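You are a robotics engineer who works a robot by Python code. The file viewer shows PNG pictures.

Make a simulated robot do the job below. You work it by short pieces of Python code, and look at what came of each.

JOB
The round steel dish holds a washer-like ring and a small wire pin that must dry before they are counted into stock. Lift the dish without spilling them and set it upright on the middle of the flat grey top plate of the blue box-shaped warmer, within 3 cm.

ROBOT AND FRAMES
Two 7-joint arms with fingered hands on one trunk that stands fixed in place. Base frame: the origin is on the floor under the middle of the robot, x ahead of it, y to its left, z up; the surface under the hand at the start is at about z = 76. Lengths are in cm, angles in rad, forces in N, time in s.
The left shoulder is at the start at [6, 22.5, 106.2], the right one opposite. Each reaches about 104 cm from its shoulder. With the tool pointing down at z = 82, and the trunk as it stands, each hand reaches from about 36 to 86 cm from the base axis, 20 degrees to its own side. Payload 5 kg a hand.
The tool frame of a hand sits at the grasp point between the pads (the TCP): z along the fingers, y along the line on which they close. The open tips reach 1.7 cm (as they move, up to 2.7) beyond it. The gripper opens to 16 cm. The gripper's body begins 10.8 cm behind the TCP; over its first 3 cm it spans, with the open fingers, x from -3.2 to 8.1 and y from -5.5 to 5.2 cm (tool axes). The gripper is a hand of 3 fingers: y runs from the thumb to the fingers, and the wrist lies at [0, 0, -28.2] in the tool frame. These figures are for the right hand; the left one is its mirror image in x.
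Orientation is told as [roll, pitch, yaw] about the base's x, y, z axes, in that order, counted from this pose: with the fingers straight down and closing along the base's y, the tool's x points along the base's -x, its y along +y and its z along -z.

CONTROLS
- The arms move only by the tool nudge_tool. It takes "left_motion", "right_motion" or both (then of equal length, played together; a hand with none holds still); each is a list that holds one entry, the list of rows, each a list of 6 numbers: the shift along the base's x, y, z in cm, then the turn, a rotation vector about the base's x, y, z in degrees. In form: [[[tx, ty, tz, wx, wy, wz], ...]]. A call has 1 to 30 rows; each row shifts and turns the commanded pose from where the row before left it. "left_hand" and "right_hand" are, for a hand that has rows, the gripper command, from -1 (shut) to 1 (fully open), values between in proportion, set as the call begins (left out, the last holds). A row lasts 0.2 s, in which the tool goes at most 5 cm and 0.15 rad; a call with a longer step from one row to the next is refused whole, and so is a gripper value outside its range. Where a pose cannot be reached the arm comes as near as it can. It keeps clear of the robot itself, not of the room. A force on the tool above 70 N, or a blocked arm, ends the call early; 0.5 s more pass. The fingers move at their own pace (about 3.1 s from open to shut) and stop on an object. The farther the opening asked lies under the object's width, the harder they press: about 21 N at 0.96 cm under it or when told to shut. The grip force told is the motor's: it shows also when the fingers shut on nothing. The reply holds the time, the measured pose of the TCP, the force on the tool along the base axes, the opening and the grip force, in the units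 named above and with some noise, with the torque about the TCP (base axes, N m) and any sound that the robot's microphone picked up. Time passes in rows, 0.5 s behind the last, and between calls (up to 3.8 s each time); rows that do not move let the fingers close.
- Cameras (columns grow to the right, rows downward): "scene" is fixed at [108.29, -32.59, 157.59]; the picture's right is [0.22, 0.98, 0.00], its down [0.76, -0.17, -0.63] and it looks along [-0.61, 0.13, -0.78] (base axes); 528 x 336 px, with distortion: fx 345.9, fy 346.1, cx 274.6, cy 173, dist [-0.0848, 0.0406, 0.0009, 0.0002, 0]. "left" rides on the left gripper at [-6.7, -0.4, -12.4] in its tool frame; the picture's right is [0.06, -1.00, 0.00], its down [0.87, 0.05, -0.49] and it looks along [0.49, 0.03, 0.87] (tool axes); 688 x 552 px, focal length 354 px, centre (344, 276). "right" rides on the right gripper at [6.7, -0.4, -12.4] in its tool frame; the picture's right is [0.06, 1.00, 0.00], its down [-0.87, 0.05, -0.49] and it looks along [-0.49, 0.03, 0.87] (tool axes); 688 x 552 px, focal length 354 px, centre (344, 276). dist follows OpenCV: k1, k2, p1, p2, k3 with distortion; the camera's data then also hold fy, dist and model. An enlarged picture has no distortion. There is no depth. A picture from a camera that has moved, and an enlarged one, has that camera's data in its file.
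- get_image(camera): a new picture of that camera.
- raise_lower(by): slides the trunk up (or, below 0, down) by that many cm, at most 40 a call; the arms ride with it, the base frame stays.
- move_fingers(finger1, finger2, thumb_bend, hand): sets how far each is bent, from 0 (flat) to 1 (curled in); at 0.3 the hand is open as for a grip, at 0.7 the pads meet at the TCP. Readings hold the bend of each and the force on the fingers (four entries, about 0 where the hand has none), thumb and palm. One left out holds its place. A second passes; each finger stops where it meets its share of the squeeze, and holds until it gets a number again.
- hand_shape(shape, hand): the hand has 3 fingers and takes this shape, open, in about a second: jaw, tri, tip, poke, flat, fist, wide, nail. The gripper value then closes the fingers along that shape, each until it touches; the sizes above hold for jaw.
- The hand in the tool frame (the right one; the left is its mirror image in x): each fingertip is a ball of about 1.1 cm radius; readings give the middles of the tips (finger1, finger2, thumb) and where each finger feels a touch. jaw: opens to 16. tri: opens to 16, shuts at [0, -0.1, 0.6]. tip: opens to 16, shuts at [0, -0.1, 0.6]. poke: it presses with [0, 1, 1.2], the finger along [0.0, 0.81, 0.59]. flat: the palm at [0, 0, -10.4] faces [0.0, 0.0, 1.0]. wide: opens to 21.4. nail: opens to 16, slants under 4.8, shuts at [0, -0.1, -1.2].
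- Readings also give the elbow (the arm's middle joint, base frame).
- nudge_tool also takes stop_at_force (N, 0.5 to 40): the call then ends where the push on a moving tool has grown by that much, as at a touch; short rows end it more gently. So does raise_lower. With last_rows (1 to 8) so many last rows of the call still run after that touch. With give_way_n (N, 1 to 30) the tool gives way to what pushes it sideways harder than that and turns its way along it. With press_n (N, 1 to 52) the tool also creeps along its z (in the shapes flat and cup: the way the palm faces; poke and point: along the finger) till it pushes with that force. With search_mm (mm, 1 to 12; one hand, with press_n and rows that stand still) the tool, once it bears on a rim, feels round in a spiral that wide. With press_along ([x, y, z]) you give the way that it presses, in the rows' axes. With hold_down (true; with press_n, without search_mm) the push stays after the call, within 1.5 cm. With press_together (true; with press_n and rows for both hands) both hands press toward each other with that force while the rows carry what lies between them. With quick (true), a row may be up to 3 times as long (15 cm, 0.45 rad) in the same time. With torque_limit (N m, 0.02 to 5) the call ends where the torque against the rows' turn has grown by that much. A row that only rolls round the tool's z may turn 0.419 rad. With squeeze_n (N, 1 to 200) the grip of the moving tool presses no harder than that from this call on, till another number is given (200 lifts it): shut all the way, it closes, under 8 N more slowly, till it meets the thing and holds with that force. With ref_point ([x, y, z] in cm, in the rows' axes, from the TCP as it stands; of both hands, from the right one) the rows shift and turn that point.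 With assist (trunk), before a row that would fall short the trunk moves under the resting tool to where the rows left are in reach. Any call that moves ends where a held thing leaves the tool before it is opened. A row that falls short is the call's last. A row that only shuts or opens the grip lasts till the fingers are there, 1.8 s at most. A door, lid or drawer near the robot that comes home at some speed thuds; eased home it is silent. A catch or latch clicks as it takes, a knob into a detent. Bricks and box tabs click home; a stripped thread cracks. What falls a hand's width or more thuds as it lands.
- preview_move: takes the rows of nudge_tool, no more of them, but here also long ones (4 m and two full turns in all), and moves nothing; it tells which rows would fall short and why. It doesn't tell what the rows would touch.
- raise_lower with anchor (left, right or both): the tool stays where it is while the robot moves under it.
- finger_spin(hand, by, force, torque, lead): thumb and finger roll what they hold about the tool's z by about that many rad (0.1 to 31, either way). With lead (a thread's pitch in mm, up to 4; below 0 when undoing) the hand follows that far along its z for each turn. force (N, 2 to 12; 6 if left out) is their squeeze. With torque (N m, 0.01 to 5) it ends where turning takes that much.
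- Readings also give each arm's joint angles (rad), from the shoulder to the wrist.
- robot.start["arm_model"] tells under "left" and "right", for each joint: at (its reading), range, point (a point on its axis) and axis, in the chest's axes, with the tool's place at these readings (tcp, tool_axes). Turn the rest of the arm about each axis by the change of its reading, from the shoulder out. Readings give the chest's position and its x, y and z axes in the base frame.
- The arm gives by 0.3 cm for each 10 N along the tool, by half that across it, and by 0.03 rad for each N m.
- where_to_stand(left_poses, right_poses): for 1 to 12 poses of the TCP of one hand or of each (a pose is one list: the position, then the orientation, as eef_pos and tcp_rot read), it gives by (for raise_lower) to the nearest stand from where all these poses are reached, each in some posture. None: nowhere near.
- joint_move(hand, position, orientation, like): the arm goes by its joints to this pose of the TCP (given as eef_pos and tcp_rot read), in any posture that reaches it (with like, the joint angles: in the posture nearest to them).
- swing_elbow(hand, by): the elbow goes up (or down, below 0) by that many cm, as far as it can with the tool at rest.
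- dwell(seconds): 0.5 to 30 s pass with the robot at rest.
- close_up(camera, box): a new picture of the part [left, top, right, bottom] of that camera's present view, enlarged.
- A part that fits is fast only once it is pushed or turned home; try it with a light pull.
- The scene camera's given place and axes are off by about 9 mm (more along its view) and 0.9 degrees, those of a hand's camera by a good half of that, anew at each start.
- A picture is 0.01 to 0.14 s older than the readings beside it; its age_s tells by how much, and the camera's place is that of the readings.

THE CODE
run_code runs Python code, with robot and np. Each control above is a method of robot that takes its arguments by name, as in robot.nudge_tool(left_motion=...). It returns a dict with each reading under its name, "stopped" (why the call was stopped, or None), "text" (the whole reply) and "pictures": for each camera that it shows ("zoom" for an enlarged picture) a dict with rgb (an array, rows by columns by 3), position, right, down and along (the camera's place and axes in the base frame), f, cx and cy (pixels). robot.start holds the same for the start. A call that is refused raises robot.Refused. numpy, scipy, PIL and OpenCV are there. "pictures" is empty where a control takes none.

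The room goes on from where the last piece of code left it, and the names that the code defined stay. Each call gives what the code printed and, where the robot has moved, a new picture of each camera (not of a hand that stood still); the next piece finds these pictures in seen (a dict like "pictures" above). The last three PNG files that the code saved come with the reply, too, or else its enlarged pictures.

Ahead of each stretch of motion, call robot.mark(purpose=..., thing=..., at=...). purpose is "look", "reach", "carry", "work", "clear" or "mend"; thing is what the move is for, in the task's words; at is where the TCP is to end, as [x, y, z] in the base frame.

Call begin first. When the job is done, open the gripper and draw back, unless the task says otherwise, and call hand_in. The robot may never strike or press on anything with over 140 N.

Request:
begin()

```text
The code runs in /workdir/runs/start0.
time: 0.0
left_eef_pos: [56.51, 8.38, 100.24]
left_tcp_rot: [0.001, 0.001, 0.0]
left_wrist_force: [0.2, -0.2, 0.1]
left_moment: [-0.02, 0.02, 0.0]
left_width: 15.96
left_gripper_force: 0.2
left_shape: jaw
left_bend: [0.3, 0.3, 0.3]
left_finger forces: [0.1, 0.0, 0.1, 0.0, 0.1, 0.0]
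left_fingertips: [[-1.47, 9.11, 0.6], [1.51, 9.05, 0.63], [0.07, -9.16, 0.5]]
left_joint angles: [-0.456, 0.524, -0.089, 1.653, -0.682, 1.319, 1.735]
left_elbow: [27.12, 24.43, 140.58]
right_eef_pos: [52.83, -40.53, 103.84]
right_tcp_rot: [0.001, 0.0, -0.001]
right_wrist_force: [0.0, 0.1, 0.5]
right_moment: [-0.01, -0.03, 0.02]
right_width: 15.98
right_gripper_force: 0.0
right_shape: jaw
right_bend: [0.3, 0.3, 0.3]
right_finger forces: [0.0, 0.0, 0.0, 0.0, 0.0, 0.0]
right_fingertips: [[1.54, 9.03, 0.68], [-1.46, 8.96, 0.71], [0.03, -9.26, 0.56]]
right_joint angles: [0.094, 0.229, -0.093, 1.672, -0.754, 1.417, -2.039]
right_elbow: [18.92, -37.1, 141.41]
trunk travel left (down, up): [-45.0, 14.0]
chest position: [0.05, -0.09, 106.15]
chest axes: [[1.0, -0.0002, -0.0001], [0.0002, 1.0, 0.0001], [0.0001, -0.0001, 1.0]]
at 0 s; pictures: scene, right, left
```

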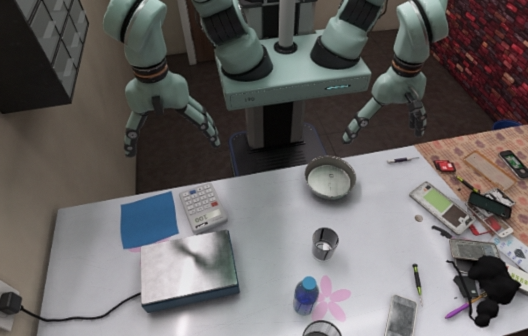

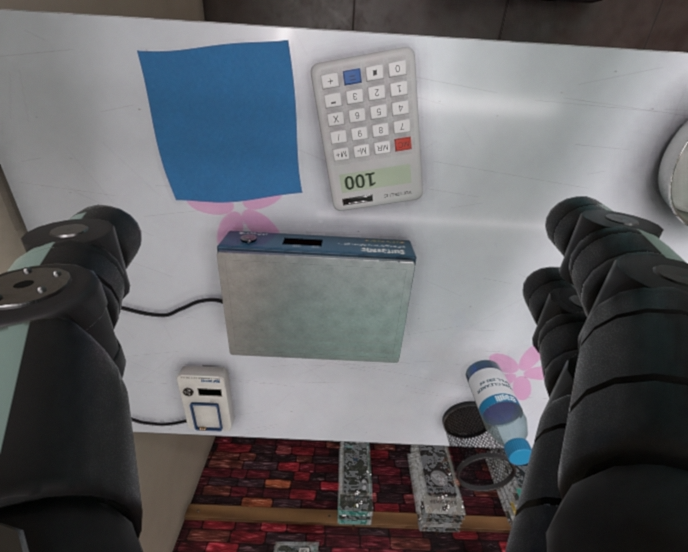

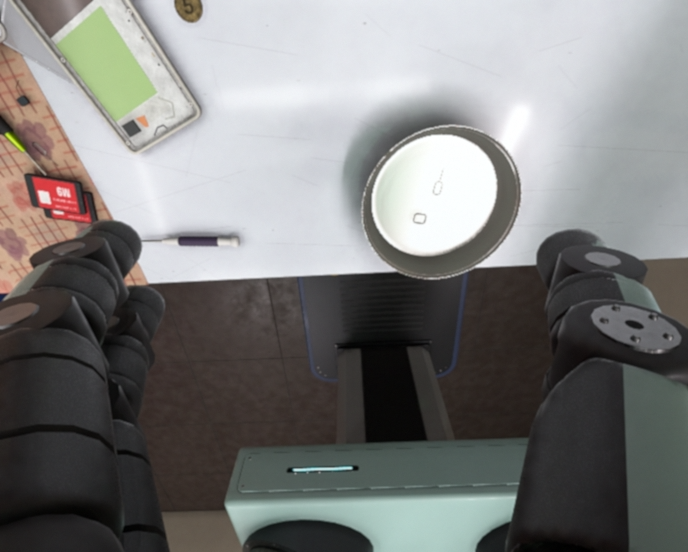

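```python
import numpy as np, cv2
from PIL import Image
S=robot.start
print(S.keys())
for k,v in S['pictures'].items():
    print(k,{a:(b if a!='rgb' else b.shape) for a,b in v.items()})
z1=robot.close_up(camera='scene',box=[290,140,380,215])
z2=robot.close_up(camera='scene',box=[120,210,260,325])
z3=robot.close_up(camera='left',box=[340,105,540,295])
for z in (z1,z2,z3):
    print({a:(b if a!='rgb' else b.shape) for a,b in z['pictures']['zoom'].items()})
print(S['arm_model'])
```

```text
dict_keys(['stopped', 'text', 'time', 'left_eef_pos', 'left_tcp_rot', 'left_wrist_force', 'left_moment', 'left_width', 'left_gripper_force', 'left_shape', 'left_bend', 'left_finger forces', 'left_fingertips', 'left_joint angles', 'left_elbow', 'right_eef_pos', 'right_tcp_rot', 'right_wrist_force', 'right_moment', 'right_width', 'right_gripper_force', 'right_shape', 'right_bend', 'right_finger forces', 'right_fingertips', 'right_joint angles', 'right_elbow', 'trunk travel left (down, up)', 'chest position', 'chest axes', 'pictures', 'arm_model'])
scene {'position': array([108.29, -32.59, 157.59]), 'right': array([0.2156, 0.9765, 0.    ]), 'down': array([ 0.7621, -0.1683, -0.6252]), 'along': array([-0.6105,  0.1348, -0.7804]), 'f': 345.9, 'cx': 274.6, 'cy': 173.0, 'fy': 346.1, 'dist': array([-0.0848,  0.0406,  0.0009,  0.0002,  0.    ]), 'model': 'radial', 'age_s': 0.026, 'rgb': (336, 528, 3)}
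right {'position': array([ 46.17, -41.  , 116.52]), 'right': array([-6.180e-02,  9.981e-01, -1.000e-04]), 'down': array([0.8691, 0.0539, 0.4917]), 'along': array([ 0.4908,  0.0303, -0.8708]), 'f': 354.2, 'cx': 344.0, 'cy': 276.0, 'age_s': 0.038, 'rgb': (552, 688, 3)}
left {'position': array([ 63.26,   7.96, 112.47]), 'right': array([-0.0628, -0.998 ,  0.0011]), 'down': array([-0.8687,  0.0552,  0.4923]), 'along': array([-0.4914,  0.03  , -0.8704]), 'f': 354.2, 'cx': 344.0, 'cy': 276.0, 'age_s': 0.021, 'rgb': (552, 688, 3)}
{'position': array([108.29, -32.59, 157.59]), 'right': array([0.2156, 0.9765, 0.    ]), 'down': array([ 0.7621, -0.1683, -0.6252]), 'along': array([-0.6105,  0.1348, -0.7804]), 'f': 1531.0, 'cx': -5.3, 'cy': 147.4, 'age_s': 0.026, 'rgb': (335, 528, 3)}
{'position': array([108.29, -32.59, 157.59]), 'right': array([0.2156, 0.9765, 0.    ]), 'down': array([ 0.7621, -0.1683, -0.6252]), 'along': array([-0.6105,  0.1348, -0.7804]), 'f': 973.1, 'cx': 508.1, 'cy': -104.2, 'age_s': 0.026, 'rgb': (335, 528, 3)}
{'position': array([ 63.26,   7.96, 112.47]), 'right': array([-0.0628, -0.998 ,  0.0011]), 'down': array([-0.8687,  0.0552,  0.4923]), 'along': array([-0.4914,  0.03  , -0.8704]), 'f': 1029.0, 'cx': 65.1, 'cy': 496.8, 'age_s': 0.021, 'rgb': (552, 688, 3)}
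{'left': {'at': [-0.45466, 0.5236, -0.08814, 1.65265, -0.68312, 1.31929, 1.73503], 'range': [[-2.25147, 2.25147], [-1.46608, 2.05949], [-2.56563, 2.56563], [0.03491, 2.56563], [-2.86234, 2.86234], [-2.86234, 2.86234], [-3.00197, 3.00197]], 'point': [[5.99, 16.63, -16.04], [5.99, 22.49, 0.01], [11.4, 23.58, 10.72], [27.2, 24.37, 34.29], [37.95, 19.4, 32.68], [56.56, 8.39, 22.19], [56.56, 8.39, 15.19]], 'axis': [[-0.0001, 0.343, 0.9394], [0.4392, 0.8439, -0.3081], [-0.4492, -0.0907, -0.8888], [0.369, 0.8872, -0.277], [-0.7742, 0.4583, 0.4365], [0.1416, 0.8543, 0.5001], [-0.0003, 0.0001, 1.0]], 'slides': [False, False, False, False, False, False, False], 'tcp': [56.56, 8.39, -5.98], 'tool_axes': [[-1.0, 0.0002, -0.0003], [0.0002, 1.0, -0.0001], [0.0003, -0.0001, -1.0]]}, 'right': {'at': [0.09442, 0.22829, -0.0918, 1.6715, -0.75328, 1.41808, -2.03837], 'range': [[-2.25147, 2.25147], [-1.46608, 2.05949], [-2.56563, 2.56563], [0.03491, 2.56563], [-2.86234, 2.86234], [-2.86234, 2.86234], [-3.00197, 3.00197]], 'point': [[5.99, -16.62, -16.03], [5.99, -22.47, 0.01], [8.71, -26.74, 10.95], [18.76, -37.06, 35.4], [30.52, -39.13, 34.69], [52.85, -40.53, 25.94], [52.86, -40.53, 18.94]], 'axis': [[0.0001, 0.3428, -0.9394], [0.0943, 0.9352, 0.3413], [0.2253, -0.354, 0.9077], [0.1827, 0.9305, 0.3175], [0.9295, -0.0583, -0.3642], [0.3906, 0.7728, -0.5002], [0.0001, -0.0001, -1.0]], 'slides': [False, False, False, False, False, False, False], 'tcp': [52.86, -40.53, -2.23], 'tool_axes': [[-1.0, 0.0003, -0.0001], [0.0003, 1.0, -0.0001], [0.0001, -0.0001, -1.0]]}}
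at 0 s; pictures: 002_zoom.png, 003_zoom.png, 004_zoom.png
```

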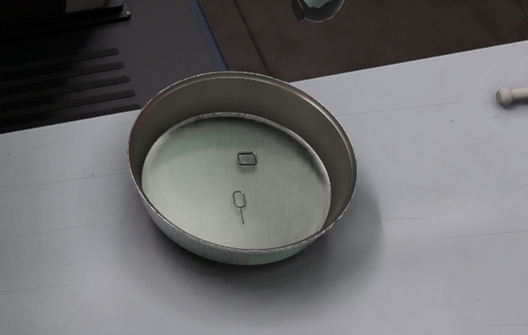

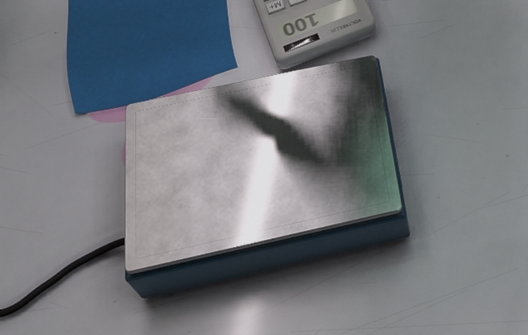

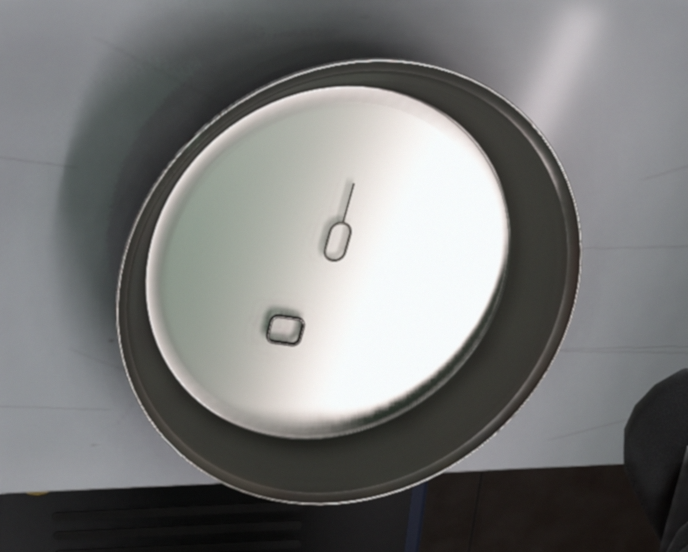

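```python
Z1=z1['pictures']['zoom'];Z2=z2['pictures']['zoom'];Z3=z3['pictures']['zoom']
P0=S['pictures']
z4=robot.close_up(camera='right',box=[200,200,440,392]);Z4=z4['pictures']['zoom']
z5=robot.close_up(camera='scene',box=[270,200,390,336]);Z5=z5['pictures']['zoom']
def up(img,s,name):
    Image.fromarray(img).resize((int(img.shape[1]*s),int(img.shape[0]*s)),Image.LANCZOS).save(name)
up(P0['scene']['rgb'],2.5,'a.png');up(Z4['rgb'],1.5,'b.png');up(Z5['rgb'],2,'c.png')
for z in (Z4,Z5):
    print({a:(b if a!='rgb' else b.shape) for a,b in z.items()})
```

```text
{'position': array([ 46.17, -41.  , 116.52]), 'right': array([-6.180e-02,  9.981e-01, -1.000e-04]), 'down': array([0.8691, 0.0539, 0.4917]), 'along': array([ 0.4908,  0.0303, -0.8708]), 'f': 1015.4, 'cx': 412.8, 'cy': 218.7, 'age_s': 0.038, 'rgb': (552, 688, 3)}
{'position': array([108.29, -32.59, 157.59]), 'right': array([0.2156, 0.9765, 0.    ]), 'down': array([ 0.7621, -0.1683, -0.6252]), 'along': array([-0.6105,  0.1348, -0.7804]), 'f': 828.8, 'cx': 128.0, 'cy': -64.7, 'age_s': 0.026, 'rgb': (335, 528, 3)}
at 0 s; pictures: a.png, b.png, c.png
```

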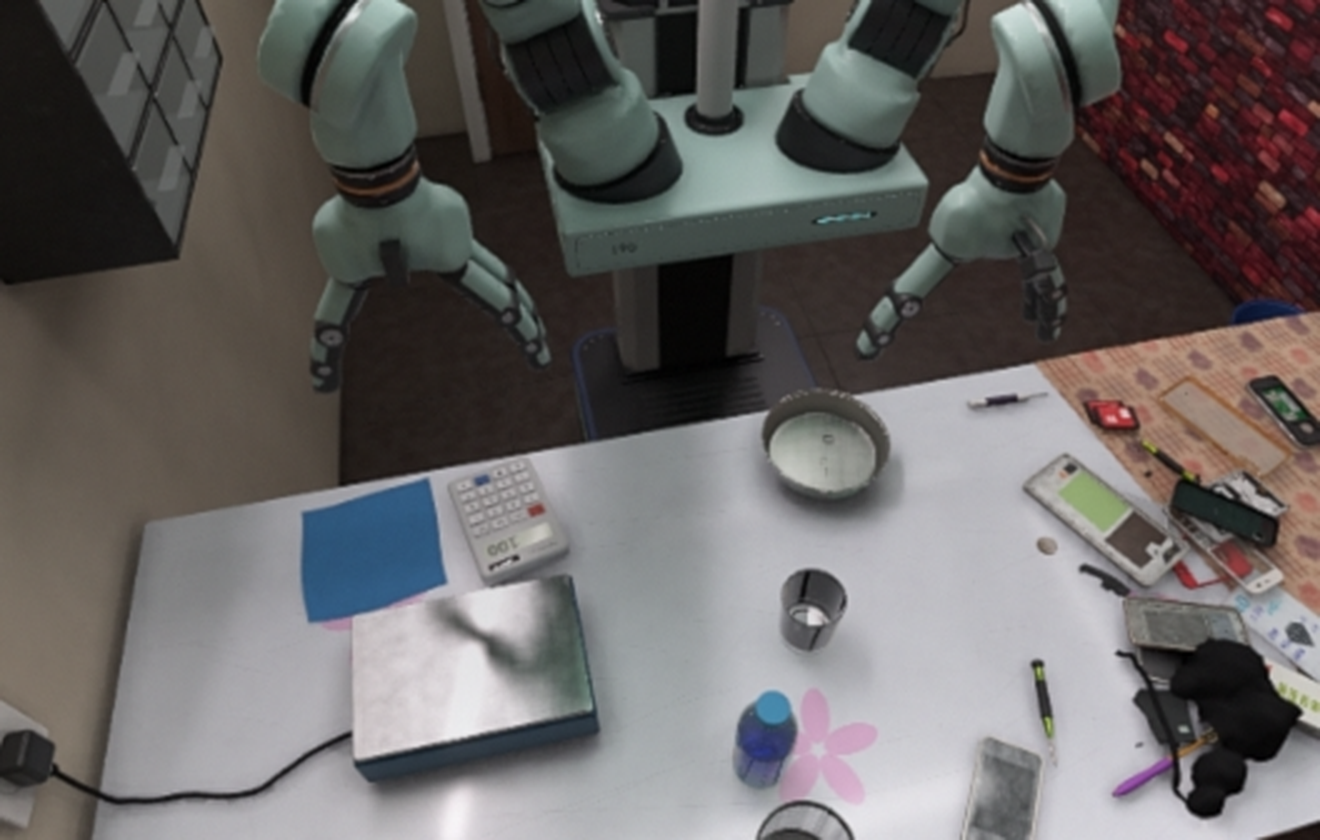

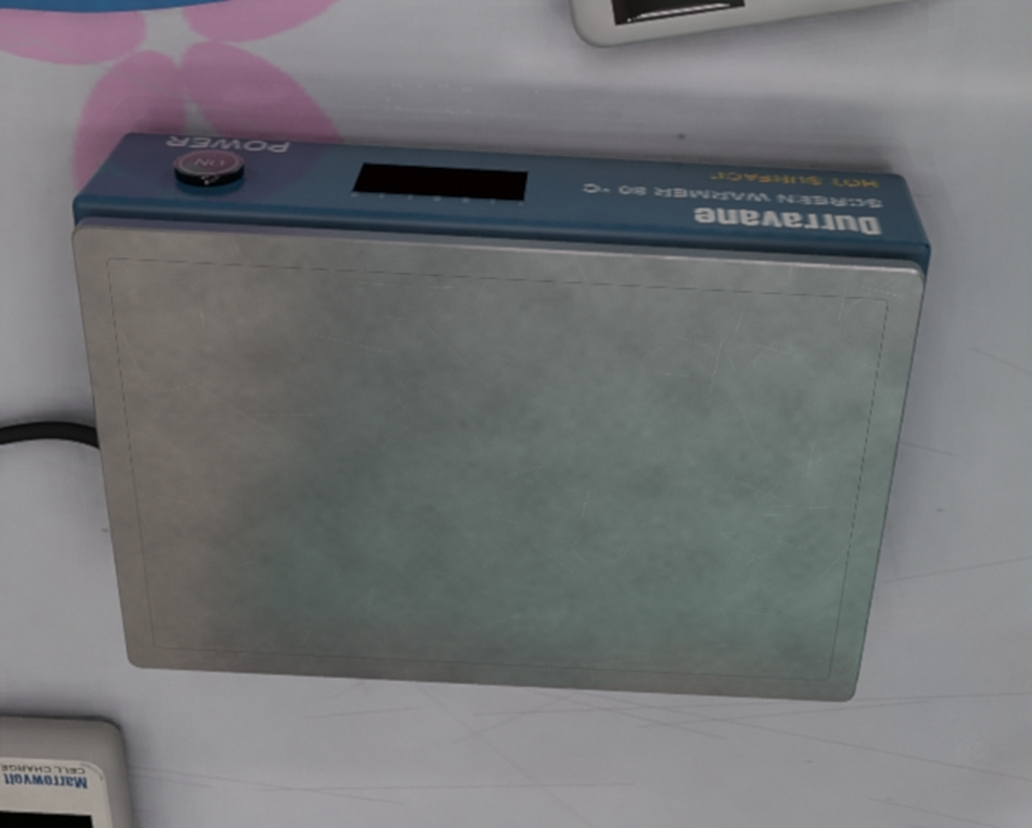

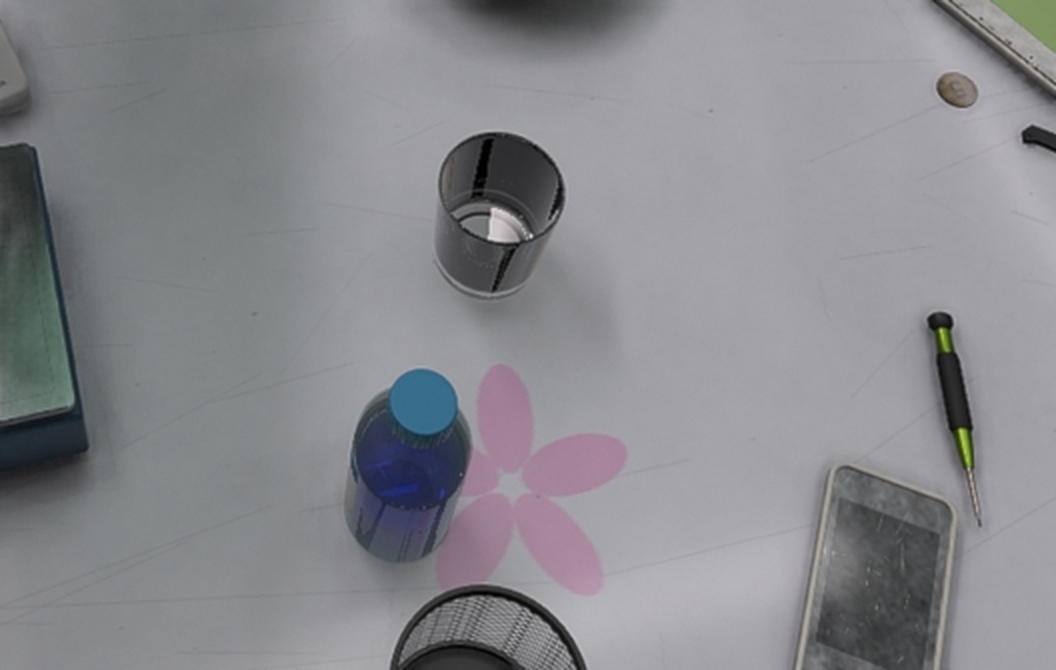

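```python
from scipy.optimize import least_squares
def ray(C,u,v):
    if 'dist' in C:
        K=np.array([[C['f'],0,C['cx']],[0,C['fy'],C['cy']],[0,0,1]])
        x,y=cv2.undistortPoints(np.array([[[u,v]]],float),K,C['dist'])[0,0]
    else: x,y=(u-C['cx'])/C['f'],(v-C['cy'])/C['f']
    d=C['along']+x*C['right']+y*C['down']
    return np.array(C['position']),d/np.linalg.norm(d)
def onz(C,u,v,z):
    o,d=ray(C,u,v);return o+d*(z-o[2])/d[2]
def tri(*obs):
    A=np.zeros((3,3));b=np.zeros(3);R=[]
    for C,u,v in obs:
        o,d=ray(C,u,v);M=np.eye(3)-np.outer(d,d);A+=M;b+=M@o;R.append((o,M))
    p=np.linalg.solve(A,b);return p.round(2),[round(float(np.linalg.norm(M@(p-o))),2) for o,M in R]
def proj(C,p):
    q=np.atleast_2d(p)-C['position'];x=q@C['right']/(q@C['along']);y=q@C['down']/(q@C['along'])
    if 'dist' in C:
        k1,k2,p1,p2,k3=C['dist'];r=x*x+y*y;s=1+k1*r+k2*r*r
        x,y=x*s+2*p1*x*y+p2*(r+2*x*x),y*s+p1*(r+2*y*y)+2*p2*x*y
    return np.c_[C['cx']+C['f']*x,C['cy']+C.get('fy',C['f'])*y]
print('ring',tri((Z1,247,158.5),(Z3,286,328)))
print('pin',tri((Z1,238.7,199),(Z3,337.5,241.5)))
print('pin tip',tri((Z1,243,223),(Z3,353.5,183)))
print('coin',tri((Z5,957/2,90/2),(P0['left'],188,7)))
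# plate corners
cs=[((126,105),(73,226)),((377,55),(925,266)),((403,211),(854,703)),((124,274),(129,667))]
for a,b in cs: print('plate',tri((Z2,*a),(Z4,b[0]/1.5,b[1]/1.5)))
print('cloth',tri((Z2,236,67),(P0['right'],301,192)),tri((Z2,75,115),(P0['right'],176,199)))
rimL=[(380,59),(460,75),(530,122),(570,190),(581,250),(567,325),(520,402),(450,463),(380,494),(310,504),(230,488),(160,433),(124,365),(117,300),(135,220),(190,143),(260,93),(320,68)]
rimS=[(225,71),(280,80),(325,105),(350,140),(357,170),(345,208),(310,238),(250,252),(200,243),(155,213),(132,178),(128,150),(140,110),(175,82)]
def fitc(P):
    P=np.array(P)[:,:2];A=np.c_[2*P,np.ones(len(P))];s=np.linalg.lstsq(A,(P**2).sum(1),rcond=None)[0];r=np.sqrt(s[2]+s[0]**2+s[1]**2)
    return s[:2].round(2),r.round(2),np.std(np.linalg.norm(P-s[:2],axis=1)).round(3)
for z in (78,79,80,81,82):
    print(z,fitc([onz(Z3,*p,z) for p in rimL]),fitc([onz(Z1,*p,z) for p in rimS]))
botL=[(345,86),(420,103),(480,153),(509,230),(498,310),(450,380),(380,425),(300,438),(220,415),(165,357),(146,280),(165,200),(215,135),(280,97)]
for z in (75.5,76,76.5,77):
    print(z,fitc([onz(Z3,*p,z) for p in botL]))
up(Z1['rgb'],2.5,'a.png');up(Z3['rgb'],1.6,'b.png');up(Z2['rgb'],2.5,'c.png')
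```

```text
ring (array([47.44, -0.51, 72.69]), [0.7, 0.7])
pin (array([51.02, -2.3 , 73.12]), [0.72, 0.72])
pin tip (array([53.26, -2.72, 73.44]), [0.77, 0.77])
coin (array([68.53, 19.33, 75.  ]), [1.52, 1.52])
plate (array([ 64.13, -55.21,  81.09]), [1.15, 1.15])
plate (array([ 63.67, -33.41,  81.83]), [1.32, 1.32])
plate (array([ 78.27, -33.24,  82.12]), [1.31, 1.31])
plate (array([ 78.78, -54.96,  81.54]), [1.07, 1.07])
cloth (array([ 58.59, -46.73,  75.17]), [1.39, 1.39]) (array([ 60.44, -61.82,  74.51]), [1.16, 1.16])
78 (array([50.82, -1.04]), np.float64(7.93), np.float64(0.053)) (array([50.34, -3.07]), np.float64(7.6), np.float64(0.056))
79 (array([51.18, -0.78]), np.float64(7.7), np.float64(0.052)) (array([51.07, -3.44]), np.float64(7.5), np.float64(0.055))
80 (array([51.54, -0.52]), np.float64(7.47), np.float64(0.05)) (array([51.8 , -3.81]), np.float64(7.41), np.float64(0.055))
81 (array([51.9 , -0.26]), np.float64(7.24), np.float64(0.049)) (array([52.53, -4.18]), np.float64(7.31), np.float64(0.054))
82 (array([52.26,  0.  ]), np.float64(7.01), np.float64(0.047)) (array([53.25, -4.55]), np.float64(7.21), np.float64(0.053))
75.5 (array([51.04, -0.94]), np.float64(6.63), np.float64(0.064))
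76 (array([51.21, -0.82]), np.float64(6.54), np.float64(0.063))
76.5 (array([51.37, -0.7 ]), np.float64(6.45), np.float64(0.062))
77 (array([51.54, -0.58]), np.float64(6.36), np.float64(0.061))
at 0 s; pictures: a.png, b.png, c.png
```

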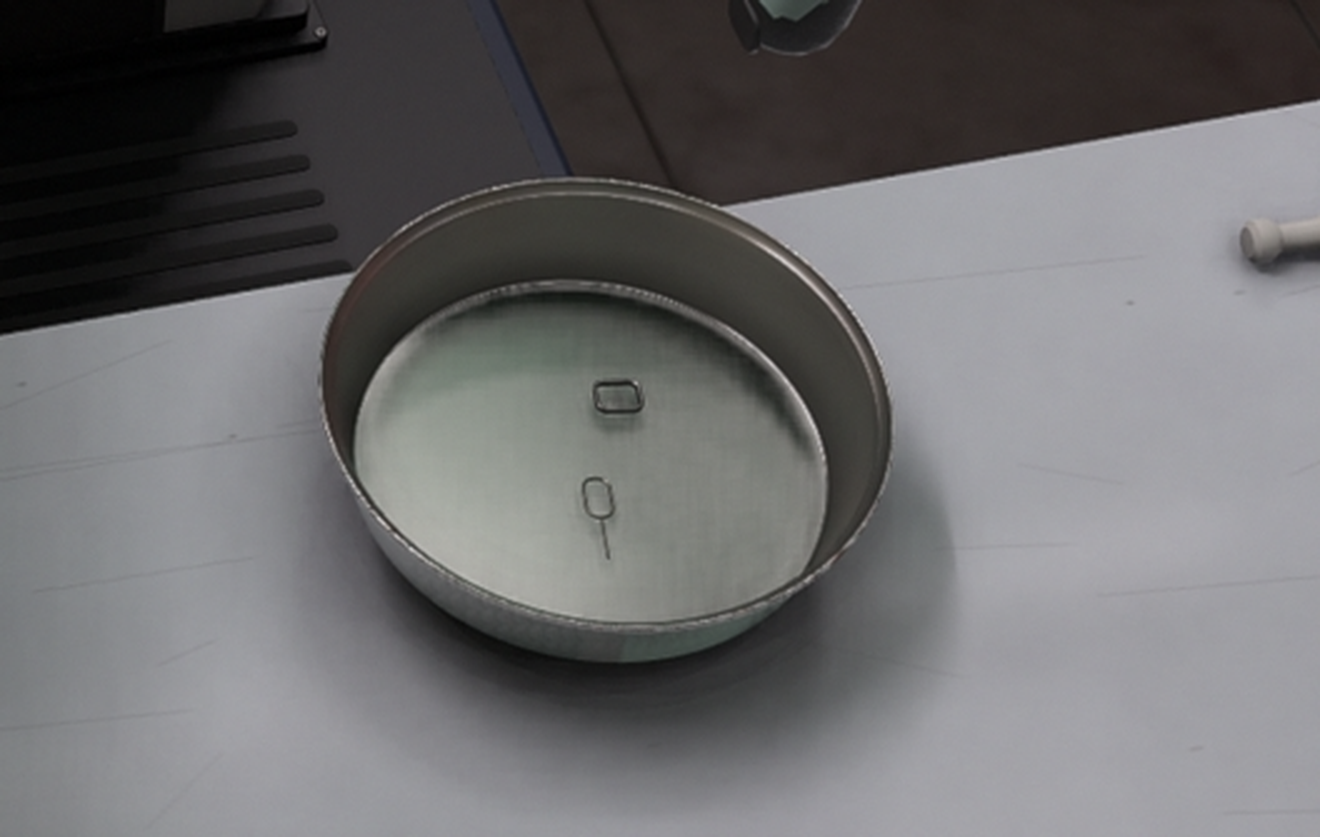

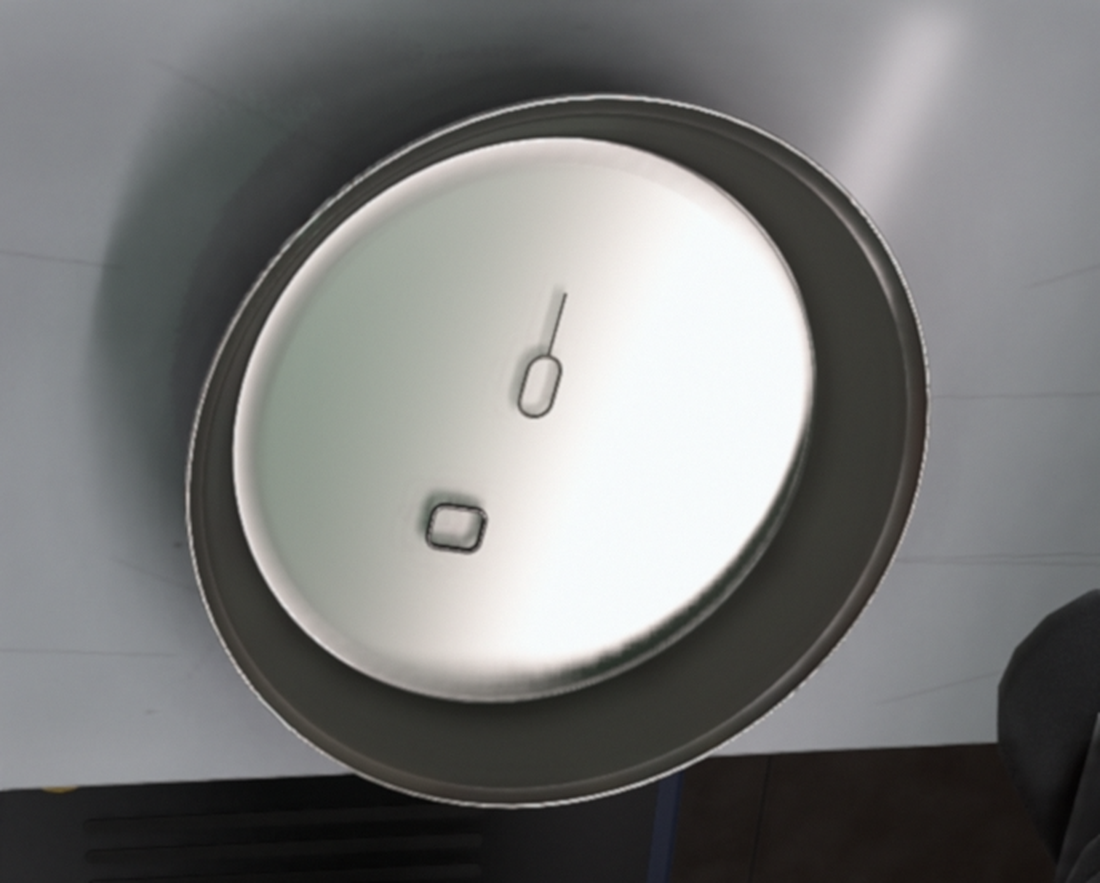

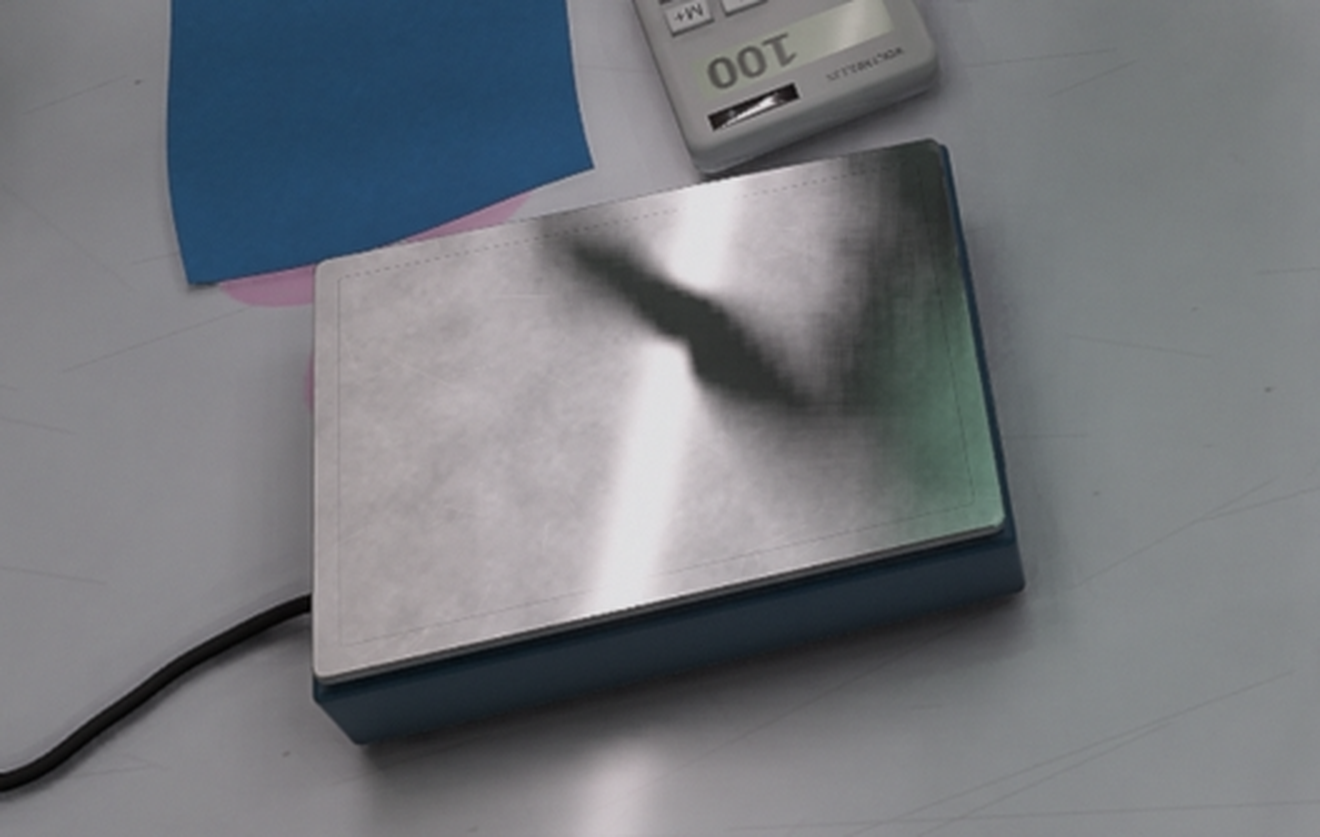

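```python
from scipy.spatial.transform import Rotation as Rot
R0=np.diag([-1.,1,-1])
def toolR(rpy): return Rot.from_euler('xyz',rpy).as_matrix()@R0
def tips(r,h): return np.array(r[h+'_eef_pos'])+np.array(r[h+'_fingertips'])@toolR(r[h+'_tcp_rot']).T
from PIL import ImageDraw
def draw(C,pts,s,name,rad=None):
    im=Image.fromarray(C['rgb']).resize((int(C['rgb'].shape[1]*s),int(C['rgb'].shape[0]*s)),Image.LANCZOS);d=ImageDraw.Draw(im)
    for p in pts:
        u,v=proj(C,p)[0]*s
        r=2 if rad is None else rad*C['f']/((p-C['position'])@C['along'])*s
        d.ellipse([u-r,v-r,u+r,v+r],outline='red')
    im.save(name)
Z6=robot.close_up(camera='scene',box=[110,95,230,175])['pictures']['zoom']
Z7=robot.close_up(camera='scene',box=[330,85,440,155])['pictures']['zoom']
draw(Z6,tips(S,'right'),2,'a.png',1.1);draw(Z7,tips(S,'left'),2,'b.png',1.1)
print(proj(Z6,tips(S,'right'))*2,proj(Z7,tips(S,'left'))*2)
draw(P0['left'],tips(S,'left'),1.5,'c.png',1.1)
```

```text
[[ 989.04362899  301.98406919]
 [1000.72953951  380.33346545]
 [ 298.42703636  444.5199749 ]] [[963.19642643 427.29109075]
 [904.46069347 350.83524004]
 [271.89181911 492.55911473]]
at 0 s; pictures: a.png, b.png, c.png
```

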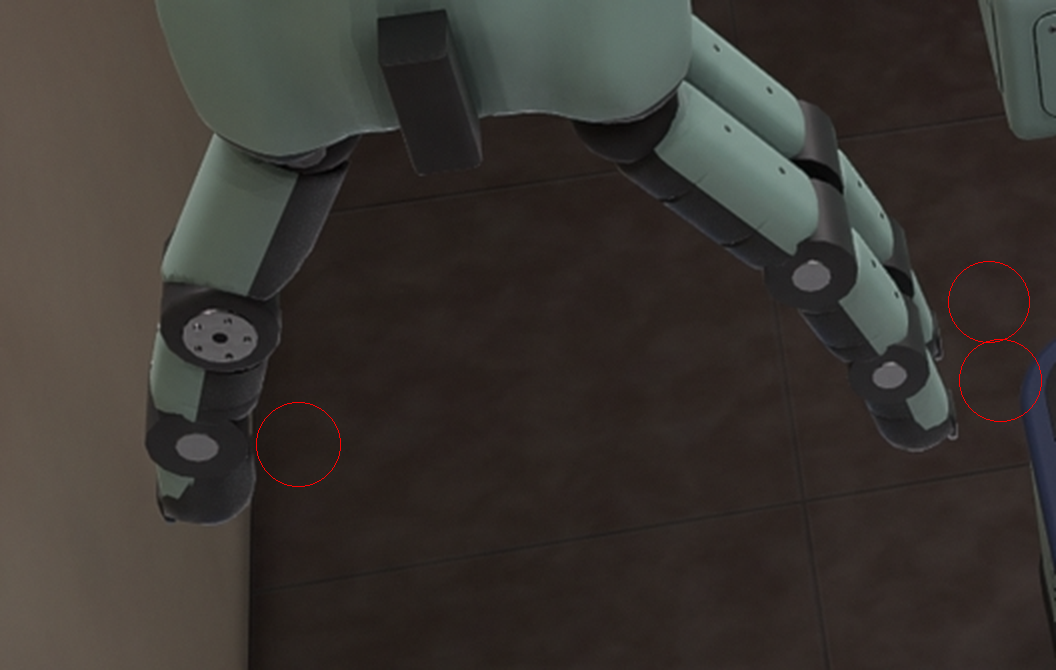

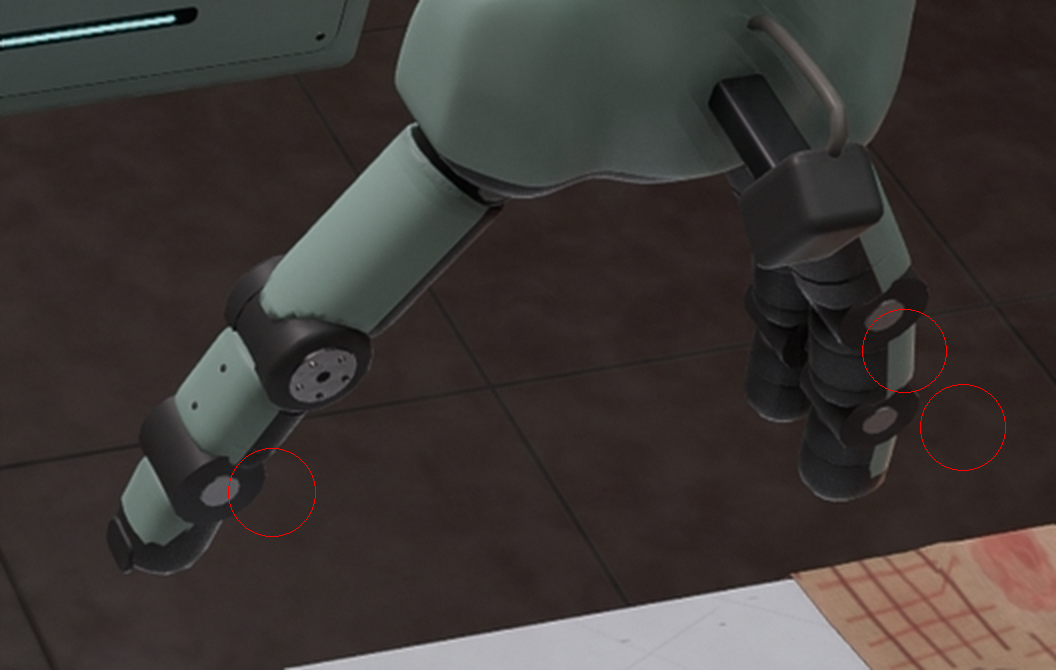

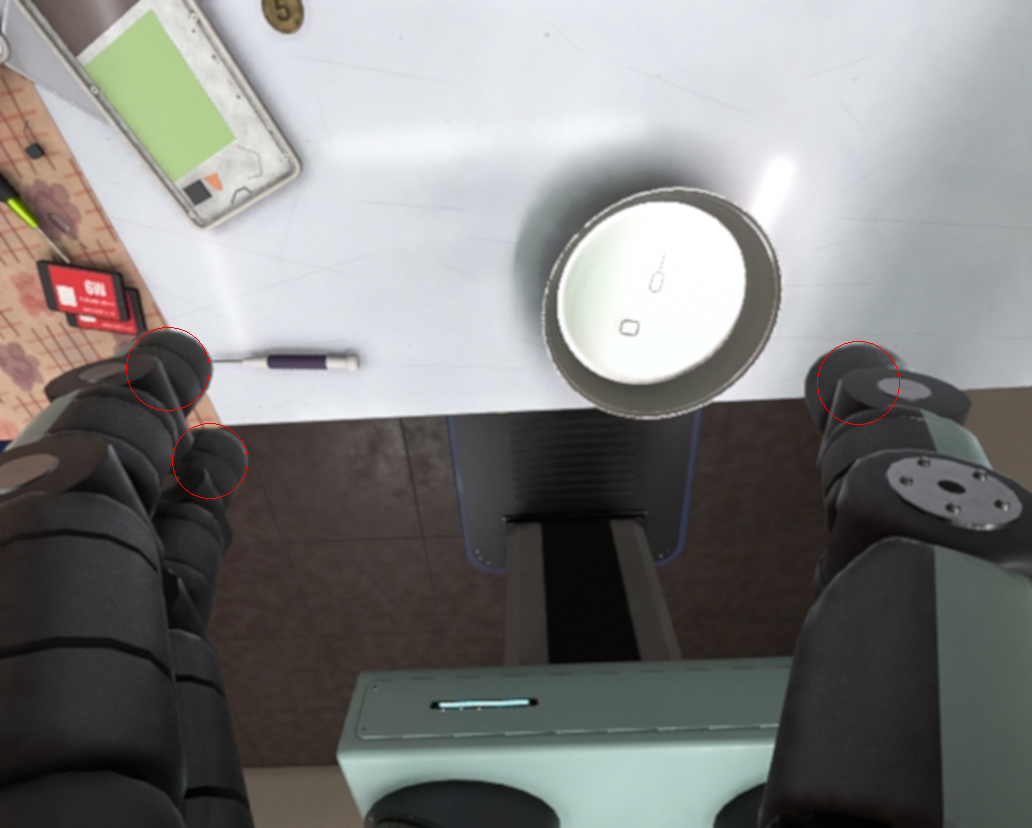

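```python
def corr(C,e):
    D=dict(C);R=Rot.from_rotvec(np.radians(e[3:])).as_matrix()
    D['position']=np.array(C['position'])+e[:3]
    for k in('right','down','along'):D[k]=R@np.array(C[k])
    return D
L0=P0['left'];Rr0=P0['right'];Sc=P0['scene']
known=[(Z6,tips(S,'right')[2],(208/2,481/2)),(Z6,tips(S,'right')[1],(915/2,412/2)),
       (Z7,tips(S,'left')[0],(843/2,460/2)),(Z7,tips(S,'left')[1],(785/2,383/2)),(Z7,tips(S,'left')[2],(170/2,530/2))]
# (cam id, C, uv) pairs; on table flag
pairs=[([(0,Z1,(618/2.5,396/2.5)),(1,Z3,(456/1.6,527/1.6))],0.3),
([(0,Z1,(597/2.5,498/2.5)),(1,Z3,(540/1.6,386/1.6))],0.2),
([(0,Z1,(608/2.5,558/2.5)),(1,Z3,(566/1.6,293/1.6))],0.2),
([(0,Z5,(957/2,90/2)),(1,L0,(283/1.5,11/1.5))],0.15),
([(0,Z1,(1252/2.5,243/2.5)),(1,L0,(358/1.5,362/1.5))],0.4),
([(0,Z7,(794/2,579/2)),(1,L0,(221/1.5,425/1.5))],0.0),
([(0,Z2,(594/2.5,168/2.5)),(2,Rr0,(301,192))],0.15),
([(0,Z2,(189/2.5,284/2.5)),(2,Rr0,(176,199))],0.15),
([(0,Z2,(339/2.5,278/2.5)),(2,Z4,(108/1.5,258/1.5))],None),
([(0,Z2,(340/2.5,644/2.5)),(2,Z4,(154/1.5,647/1.5))],None),
([(0,Z2,(974/2.5,500/2.5)),(2,Z4,(829/1.5,679/1.5))],None),
([(0,Z2,(315/2.5,263/2.5)),(2,Z4,(73/1.5,226/1.5))],None),
([(0,Z2,(942/2.5,138/2.5)),(2,Z4,(925/1.5,266/1.5))],None),
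([(0,Z2,(1006/2.5,527/2.5)),(2,Z4,(854/1.5,703/1.5))],None),
([(0,Z2,(312/2.5,683/2.5)),(2,Z4,(129/1.5,667/1.5))],None),
([(0,Z5,(424/2,402/2)),(2,Rr0,(520,456))],'free'),
]
X0=np.array([tri(*[(C,*uv) for _,C,uv in p])[0] for p,_ in pairs])
def res(x):
    E=x[:18].reshape(3,6);zt,zp=x[18:20];X=x[20:].reshape(-1,3);r=[]
    r+=list(E[0]/[.9,.9,.9,.9,.9,.9])+list(E[1]/[.3,.3,.3,.4,.4,.4])+list(E[2]/[.3,.3,.3,.4,.4,.4])
    r.append((zt-76)/0.7)
    for C,p,uv in known:
        r+=list((proj(corr(C,E[0]),p)[0]-uv)/C['f']/0.002)
    for (obs,h),p in zip(pairs,X):
        for i,C,uv in obs:
            r+=list((proj(corr(C,E[i]),p)[0]-uv)/C['f']/(0.002 if h!='free' else 0.008))
        if h is None:r.append((p[2]-zp)/0.05)
        elif h!='free':r.append((p[2]-zt-h)/0.15)
    return np.array(r)
sol=least_squares(res,np.r_[np.zeros(18),76,82,X0.ravel()],loss='soft_l1')
E=sol.x[:18].reshape(3,6);print(E.round(2),sol.x[18:20]);X=sol.x[20:].reshape(-1,3);print(X.round(2));print(res(sol.x).round(1))
Z3c=corr(Z3,E[1]);Z1c=corr(Z1,E[0])
for z in (78,79,80,81,82):
    print(z,fitc([onz(Z3c,*p,z) for p in rimL]),fitc([onz(Z1c,*p,z) for p in rimS]))
for z in (75.5,76,76.5,77):
    print(z,fitc([onz(Z3c,*p,z) for p in botL]))
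print('plate centre',X[11:15].mean(0))
Z5c=corr(Z5,E[0])
print('glass base',onz(Z5c,485/2,257/2,76),'bottle base',onz(Z5c,398/2,515/2,76))
for z in (82,83,84,85,86):print(z,onz(Z5c,502/2,188/2,z))
```

```text
[[ 0.09  0.42  0.55  0.93  0.17 -1.1 ]
 [-0.21  0.15 -0.12  0.11  0.11 -0.06]
 [ 0.68 -0.   -0.1  -0.05 -0.04 -0.2 ]] [76.42953299 82.53910281]
[[ 49.35   1.    76.76]
 [ 52.46  -0.71  76.67]
 [ 54.43  -1.12  76.68]
 [ 68.63  20.44  76.51]
 [ 47.98  20.63  76.82]
 [ 43.15  32.67  76.43]
 [ 58.68 -45.25  76.54]
 [ 60.32 -59.63  76.58]
 [ 64.73 -52.75  82.54]
 [ 77.34 -52.75  82.55]
 [ 77.36 -33.11  82.55]
 [ 63.91 -53.53  82.53]
 [ 63.79 -32.37  82.53]
 [ 78.33 -32.25  82.54]
 [ 78.23 -53.58  82.53]
 [ 84.57 -18.09  90.52]]
[ 0.1  0.5  0.6  1.   0.2 -1.2 -0.7  0.5 -0.4  0.3  0.3 -0.2  2.3 -0.
 -0.3 -0.1 -0.1 -0.5  0.6  0.1  0.1  0.2  0.4  0.1 -0.   0.2  0.2 -0.4
 -0.6 -0.3  0.6 -0.1  0.1  0.2 -0.4  0.5 -0.2  0.1  0.3 -0.6  0.6 -0.2
  0.1  0.4 -0.1 -2.3  0.  -0.2 -0.5  0.5 -0.2  0.2 -0.  -0.1  0.9  0.2
  0.2  0.1  0.  -0.8 -0.4  0.3  0.2 -0.3  0.1  0.  -0.  -0.   0.   0.
 -0.  -0.   0.  -0.  -0.1  0.4  0.1 -0.3  0.2  0.6  0.7 -0.2 -0.6  0.3
  0.1 -0.4 -0.1  0.2 -0.1 -1.2 -0.8  0.3  0.4 -0.3  0.6 -0.1 -0.3 -0.
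  0.  -0.1 -0.3 -0.   0.3 -0.1  0.1 -0.1 -0.1  0. ]
78 (array([50.57, -0.78]), np.float64(7.9), np.float64(0.053)) (array([49.9 ,  0.26]), np.float64(7.75), np.float64(0.073))
79 (array([50.93, -0.52]), np.float64(7.67), np.float64(0.052)) (array([50.63, -0.14]), np.float64(7.65), np.float64(0.072))
80 (array([51.3 , -0.26]), np.float64(7.44), np.float64(0.05)) (array([51.36, -0.55]), np.float64(7.55), np.float64(0.071))
81 (array([51.66, -0.  ]), np.float64(7.21), np.float64(0.049)) (array([52.09, -0.95]), np.float64(7.46), np.float64(0.07))
82 (array([52.02,  0.26]), np.float64(6.98), np.float64(0.047)) (array([52.82, -1.35]), np.float64(7.36), np.float64(0.069))
75.5 (array([50.79, -0.67]), np.float64(6.61), np.float64(0.063))
76 (array([50.96, -0.55]), np.float64(6.52), np.float64(0.062))
76.5 (array([51.12, -0.43]), np.float64(6.43), np.float64(0.061))
77 (array([51.29, -0.32]), np.float64(6.34), np.float64(0.06))
plate centre [ 71.06707733 -42.9314748   82.53325429]
glass base [72.61015246 -9.5805589  76.        ] bottle base [ 84.57653825 -18.04420965  76.        ]
82 [71.76797854 -9.15266147 82.        ]
83 [72.24887173 -9.45494703 83.        ]
84 [72.72976491 -9.7572326  84.        ]
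85 [ 73.2106581  -10.05951816  85.        ]
86 [ 73.69155128 -10.36180373  86.        ]
at 0 s; pictures: none, as the robot has not moved
```

```python
Z6c=corr(Z6,E[0])
def onx(C,u,v,x):
    o,d=ray(C,u,v);return o+d*(x-o[0])/d[0]
tcp=np.array(S['right_eef_pos'])
for n,uv,x in [('PIP',(811,275),2.7),('DIP',(889,376),2.6),('tip',(915,412),1.5),('tMP',(220,338),1.5),('tIP',(197,447),1.3),('ttip',(208,481),0)]:
    print(n,(onx(Z6c,uv[0]/2,uv[1]/2,tcp[0]+x)-tcp).round(2))
r=robot.preview_move(right_motion=[[[-1.6,40.2,-12,0,0,0],[0,0,-13,0,0,0],[0,0,13,0,0,0],[19.9,-42.6,0,0,0,0],[0,0,-7,0,0,0],[0,0,14,0,0,0]]],left_motion=[[[-4,22,2,0,0,0]]+[[0]*6]*5])
print(r['text'])
r=robot.preview_move(right_motion=[[[-1.6,40.2,-12,0,0,0],[0,0,-13,0,0,0]]])
print(r['text'])
print(robot.where_to_stand(right_poses=[[51.2,-0.3,79,0,0,0],[71.1,-42.9,85,0,0,0],[71.1,-42.9,98,0,0,0]])['text'])
```

```text
PIP [2.7  6.99 5.93]
DIP [2.6  8.43 1.99]
tip [ 1.5   8.94 -0.57]
tMP [ 1.5  -7.1   5.66]
tIP [ 1.3  -8.74  2.01]
ttip [ 0.   -9.26 -0.51]
every row is in reach
left fingertips at the last pose, as now bent (base frame): [[54.1, 39.5, 101.6], [51.1, 39.5, 101.6], [52.6, 21.2, 101.7]]
right fingertips at the last pose, as now bent (base frame): [[69.7, -33.9, 98.3], [72.7, -33.9, 98.3], [71.2, -52.1, 98.5]]
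right hand would fall short: row 2 (row 2: the arm would meet the other arm; short by 2.0 cm and 0.0 rad; the last pose is in reach with the trunk moved by -5.0 cm; with assist the robot looks for a place from which the rows are in reach)
right fingertips at the last pose, as now bent (base frame): [[49.8, 8.7, 78.3], [52.8, 8.7, 78.3], [51.3, -9.5, 78.5]]
by: 10.0
at 0 s; pictures: scene
```

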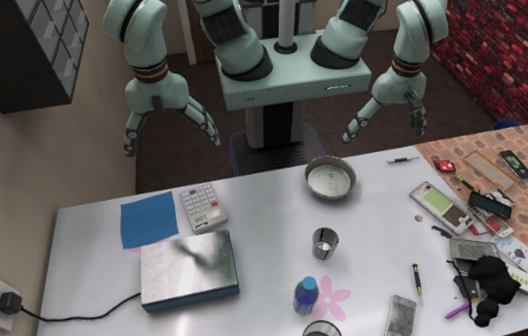

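```python
def bez(P,n,ease=True):
    P=[np.array(p,float) for p in P];t=np.linspace(0,1,400)
    Q=[np.tile(p,(400,1)) for p in P]
    while len(Q)>1: Q=[(1-t)[:,None]*a+t[:,None]*b for a,b in zip(Q[:-1],Q[1:])]
    Q=Q[0];s=np.r_[0,np.cumsum(np.linalg.norm(np.diff(Q,axis=0),axis=1))];u=np.linspace(0,1,n+1)
    if ease:u=3*u**2-2*u**3
    W=np.c_[[np.interp(u*s[-1],s,Q[:,i]) for i in range(3)]].T
    return [list(map(float,d))+[0.,0.,0.] for d in np.diff(W,axis=0)]
def show(r,h='right'):
    print(r['stopped'],r['time'],*[f"{k}={r[h+'_'+k]}" for k in('eef_pos','tcp_rot','wrist_force','moment','width','gripper_force','bend','finger forces','fingertips')],sep='\n ')
hover=[51.2,-0.3,88.0]
rr=bez([S['right_eef_pos'],[51.4,-2,101],hover],16)
ll=bez([S['left_eef_pos'],np.array(S['left_eef_pos'])+[-2,20,1]],10)+[[0.]*6]*6
print(np.linalg.norm(np.array(rr)[:,:3],axis=1).max())
pv=robot.preview_move(right_motion=[rr],left_motion=[ll]);print(pv['text'])
if 'every row is in reach' in pv['text']:
    robot.mark(purpose='reach',thing='round steel dish',at=hover)
    r=robot.hand_shape(shape='wide',hand='right');show(r)
    r=robot.nudge_tool(right_motion=[rr],left_motion=[ll],right_hand=0.75);show(r);print(r['text'])
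```

```text
4.271407934857719
every row is in reach
left fingertips at the last pose, as now bent (base frame): [[56.1, 37.5, 100.6], [53.1, 37.5, 100.6], [54.6, 19.2, 100.7]]
right fingertips at the last pose, as now bent (base frame): [[49.7, 8.7, 87.4], [52.7, 8.7, 87.4], [51.2, -9.5, 87.6]]
None
 0.9
 eef_pos=[52.84, -40.51, 103.84]
 tcp_rot=[0.001, 0.0, -0.001]
 wrist_force=[-0.5, 0.4, 0.0]
 moment=[-0.02, -0.01, 0.02]
 width=21.29
 gripper_force=0.0
 bend=[0.08, 0.08, 0.0]
 finger forces=[0.0, 0.0, 0.1, 0.0, 0.1, 0.0]
 fingertips=[[1.5, 11.75, -1.14], [-1.49, 11.86, -1.12], [0.03, -12.01, -1.59]]
None
 4.5
 eef_pos=[51.25, -0.22, 88.12]
 tcp_rot=[-0.001, 0.002, -0.003]
 wrist_force=[0.4, 0.8, 0.2]
 moment=[-0.01, -0.04, -0.01]
 width=18.46
 gripper_force=0.0
 bend=[0.2, 0.2, 0.14]
 finger forces=[0.0, 0.1, 0.0, 0.0, 0.0, 0.1]
 fingertips=[[1.5, 10.39, -0.16], [-1.59, 10.42, -0.14], [0.02, -10.51, -0.29]]
time: 4.5
left_eef_pos: [54.45, 28.23, 101.15]
left_tcp_rot: [0.001, 0.001, 0.0]
left_wrist_force: [-0.4, 0.1, -0.2]
left_moment: [-0.02, 0.0, 0.03]
left_width: 15.96
left_gripper_force: 0.0
left_shape: jaw
left_bend: [0.3, 0.3, 0.3]
left_finger forces: [0.0, 0.0, 0.0, 0.1, 0.1, 0.1]
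left_fingertips: [[-1.47, 9.11, 0.6], [1.51, 9.05, 0.63], [0.07, -9.16, 0.5]]
left_joint angles: [-0.211, 0.307, -0.201, 1.768, -0.689, 1.297, 1.382]
left_elbow: [21.51, 32.7, 142.31]
right_eef_pos: [51.25, -0.22, 88.12]
right_tcp_rot: [-0.001, 0.002, -0.003]
right_wrist_force: [0.4, 0.8, 0.2]
right_moment: [-0.01, -0.04, -0.01]
right_width: 18.46
right_gripper_force: 0.0
right_shape: wide
right_bend: [0.2, 0.2, 0.14]
right_finger forces: [0.0, 0.1, 0.0, 0.0, 0.0, 0.1]
right_fingertips: [[1.5, 10.39, -0.16], [-1.59, 10.42, -0.14], [0.02, -10.51, -0.29]]
right_joint angles: [-0.415, 0.681, 0.105, 1.862, -0.77, 0.986, -0.942]
right_elbow: [31.78, -21.19, 137.09]
left joints allow a turn about the tool's z of: [4.538, -1.745]
right joints allow a turn about the tool's z of: [6.283, -2.269]
trunk travel left (down, up): [-45.0, 14.0]
chest position: [0.05, -0.08, 106.15]
chest axes: [[1.0, 0.0, -0.0001], [0.0, 1.0, 0.0], [0.0001, 0.0, 1.0]]
at 4 s; pictures: scene, right, left
```

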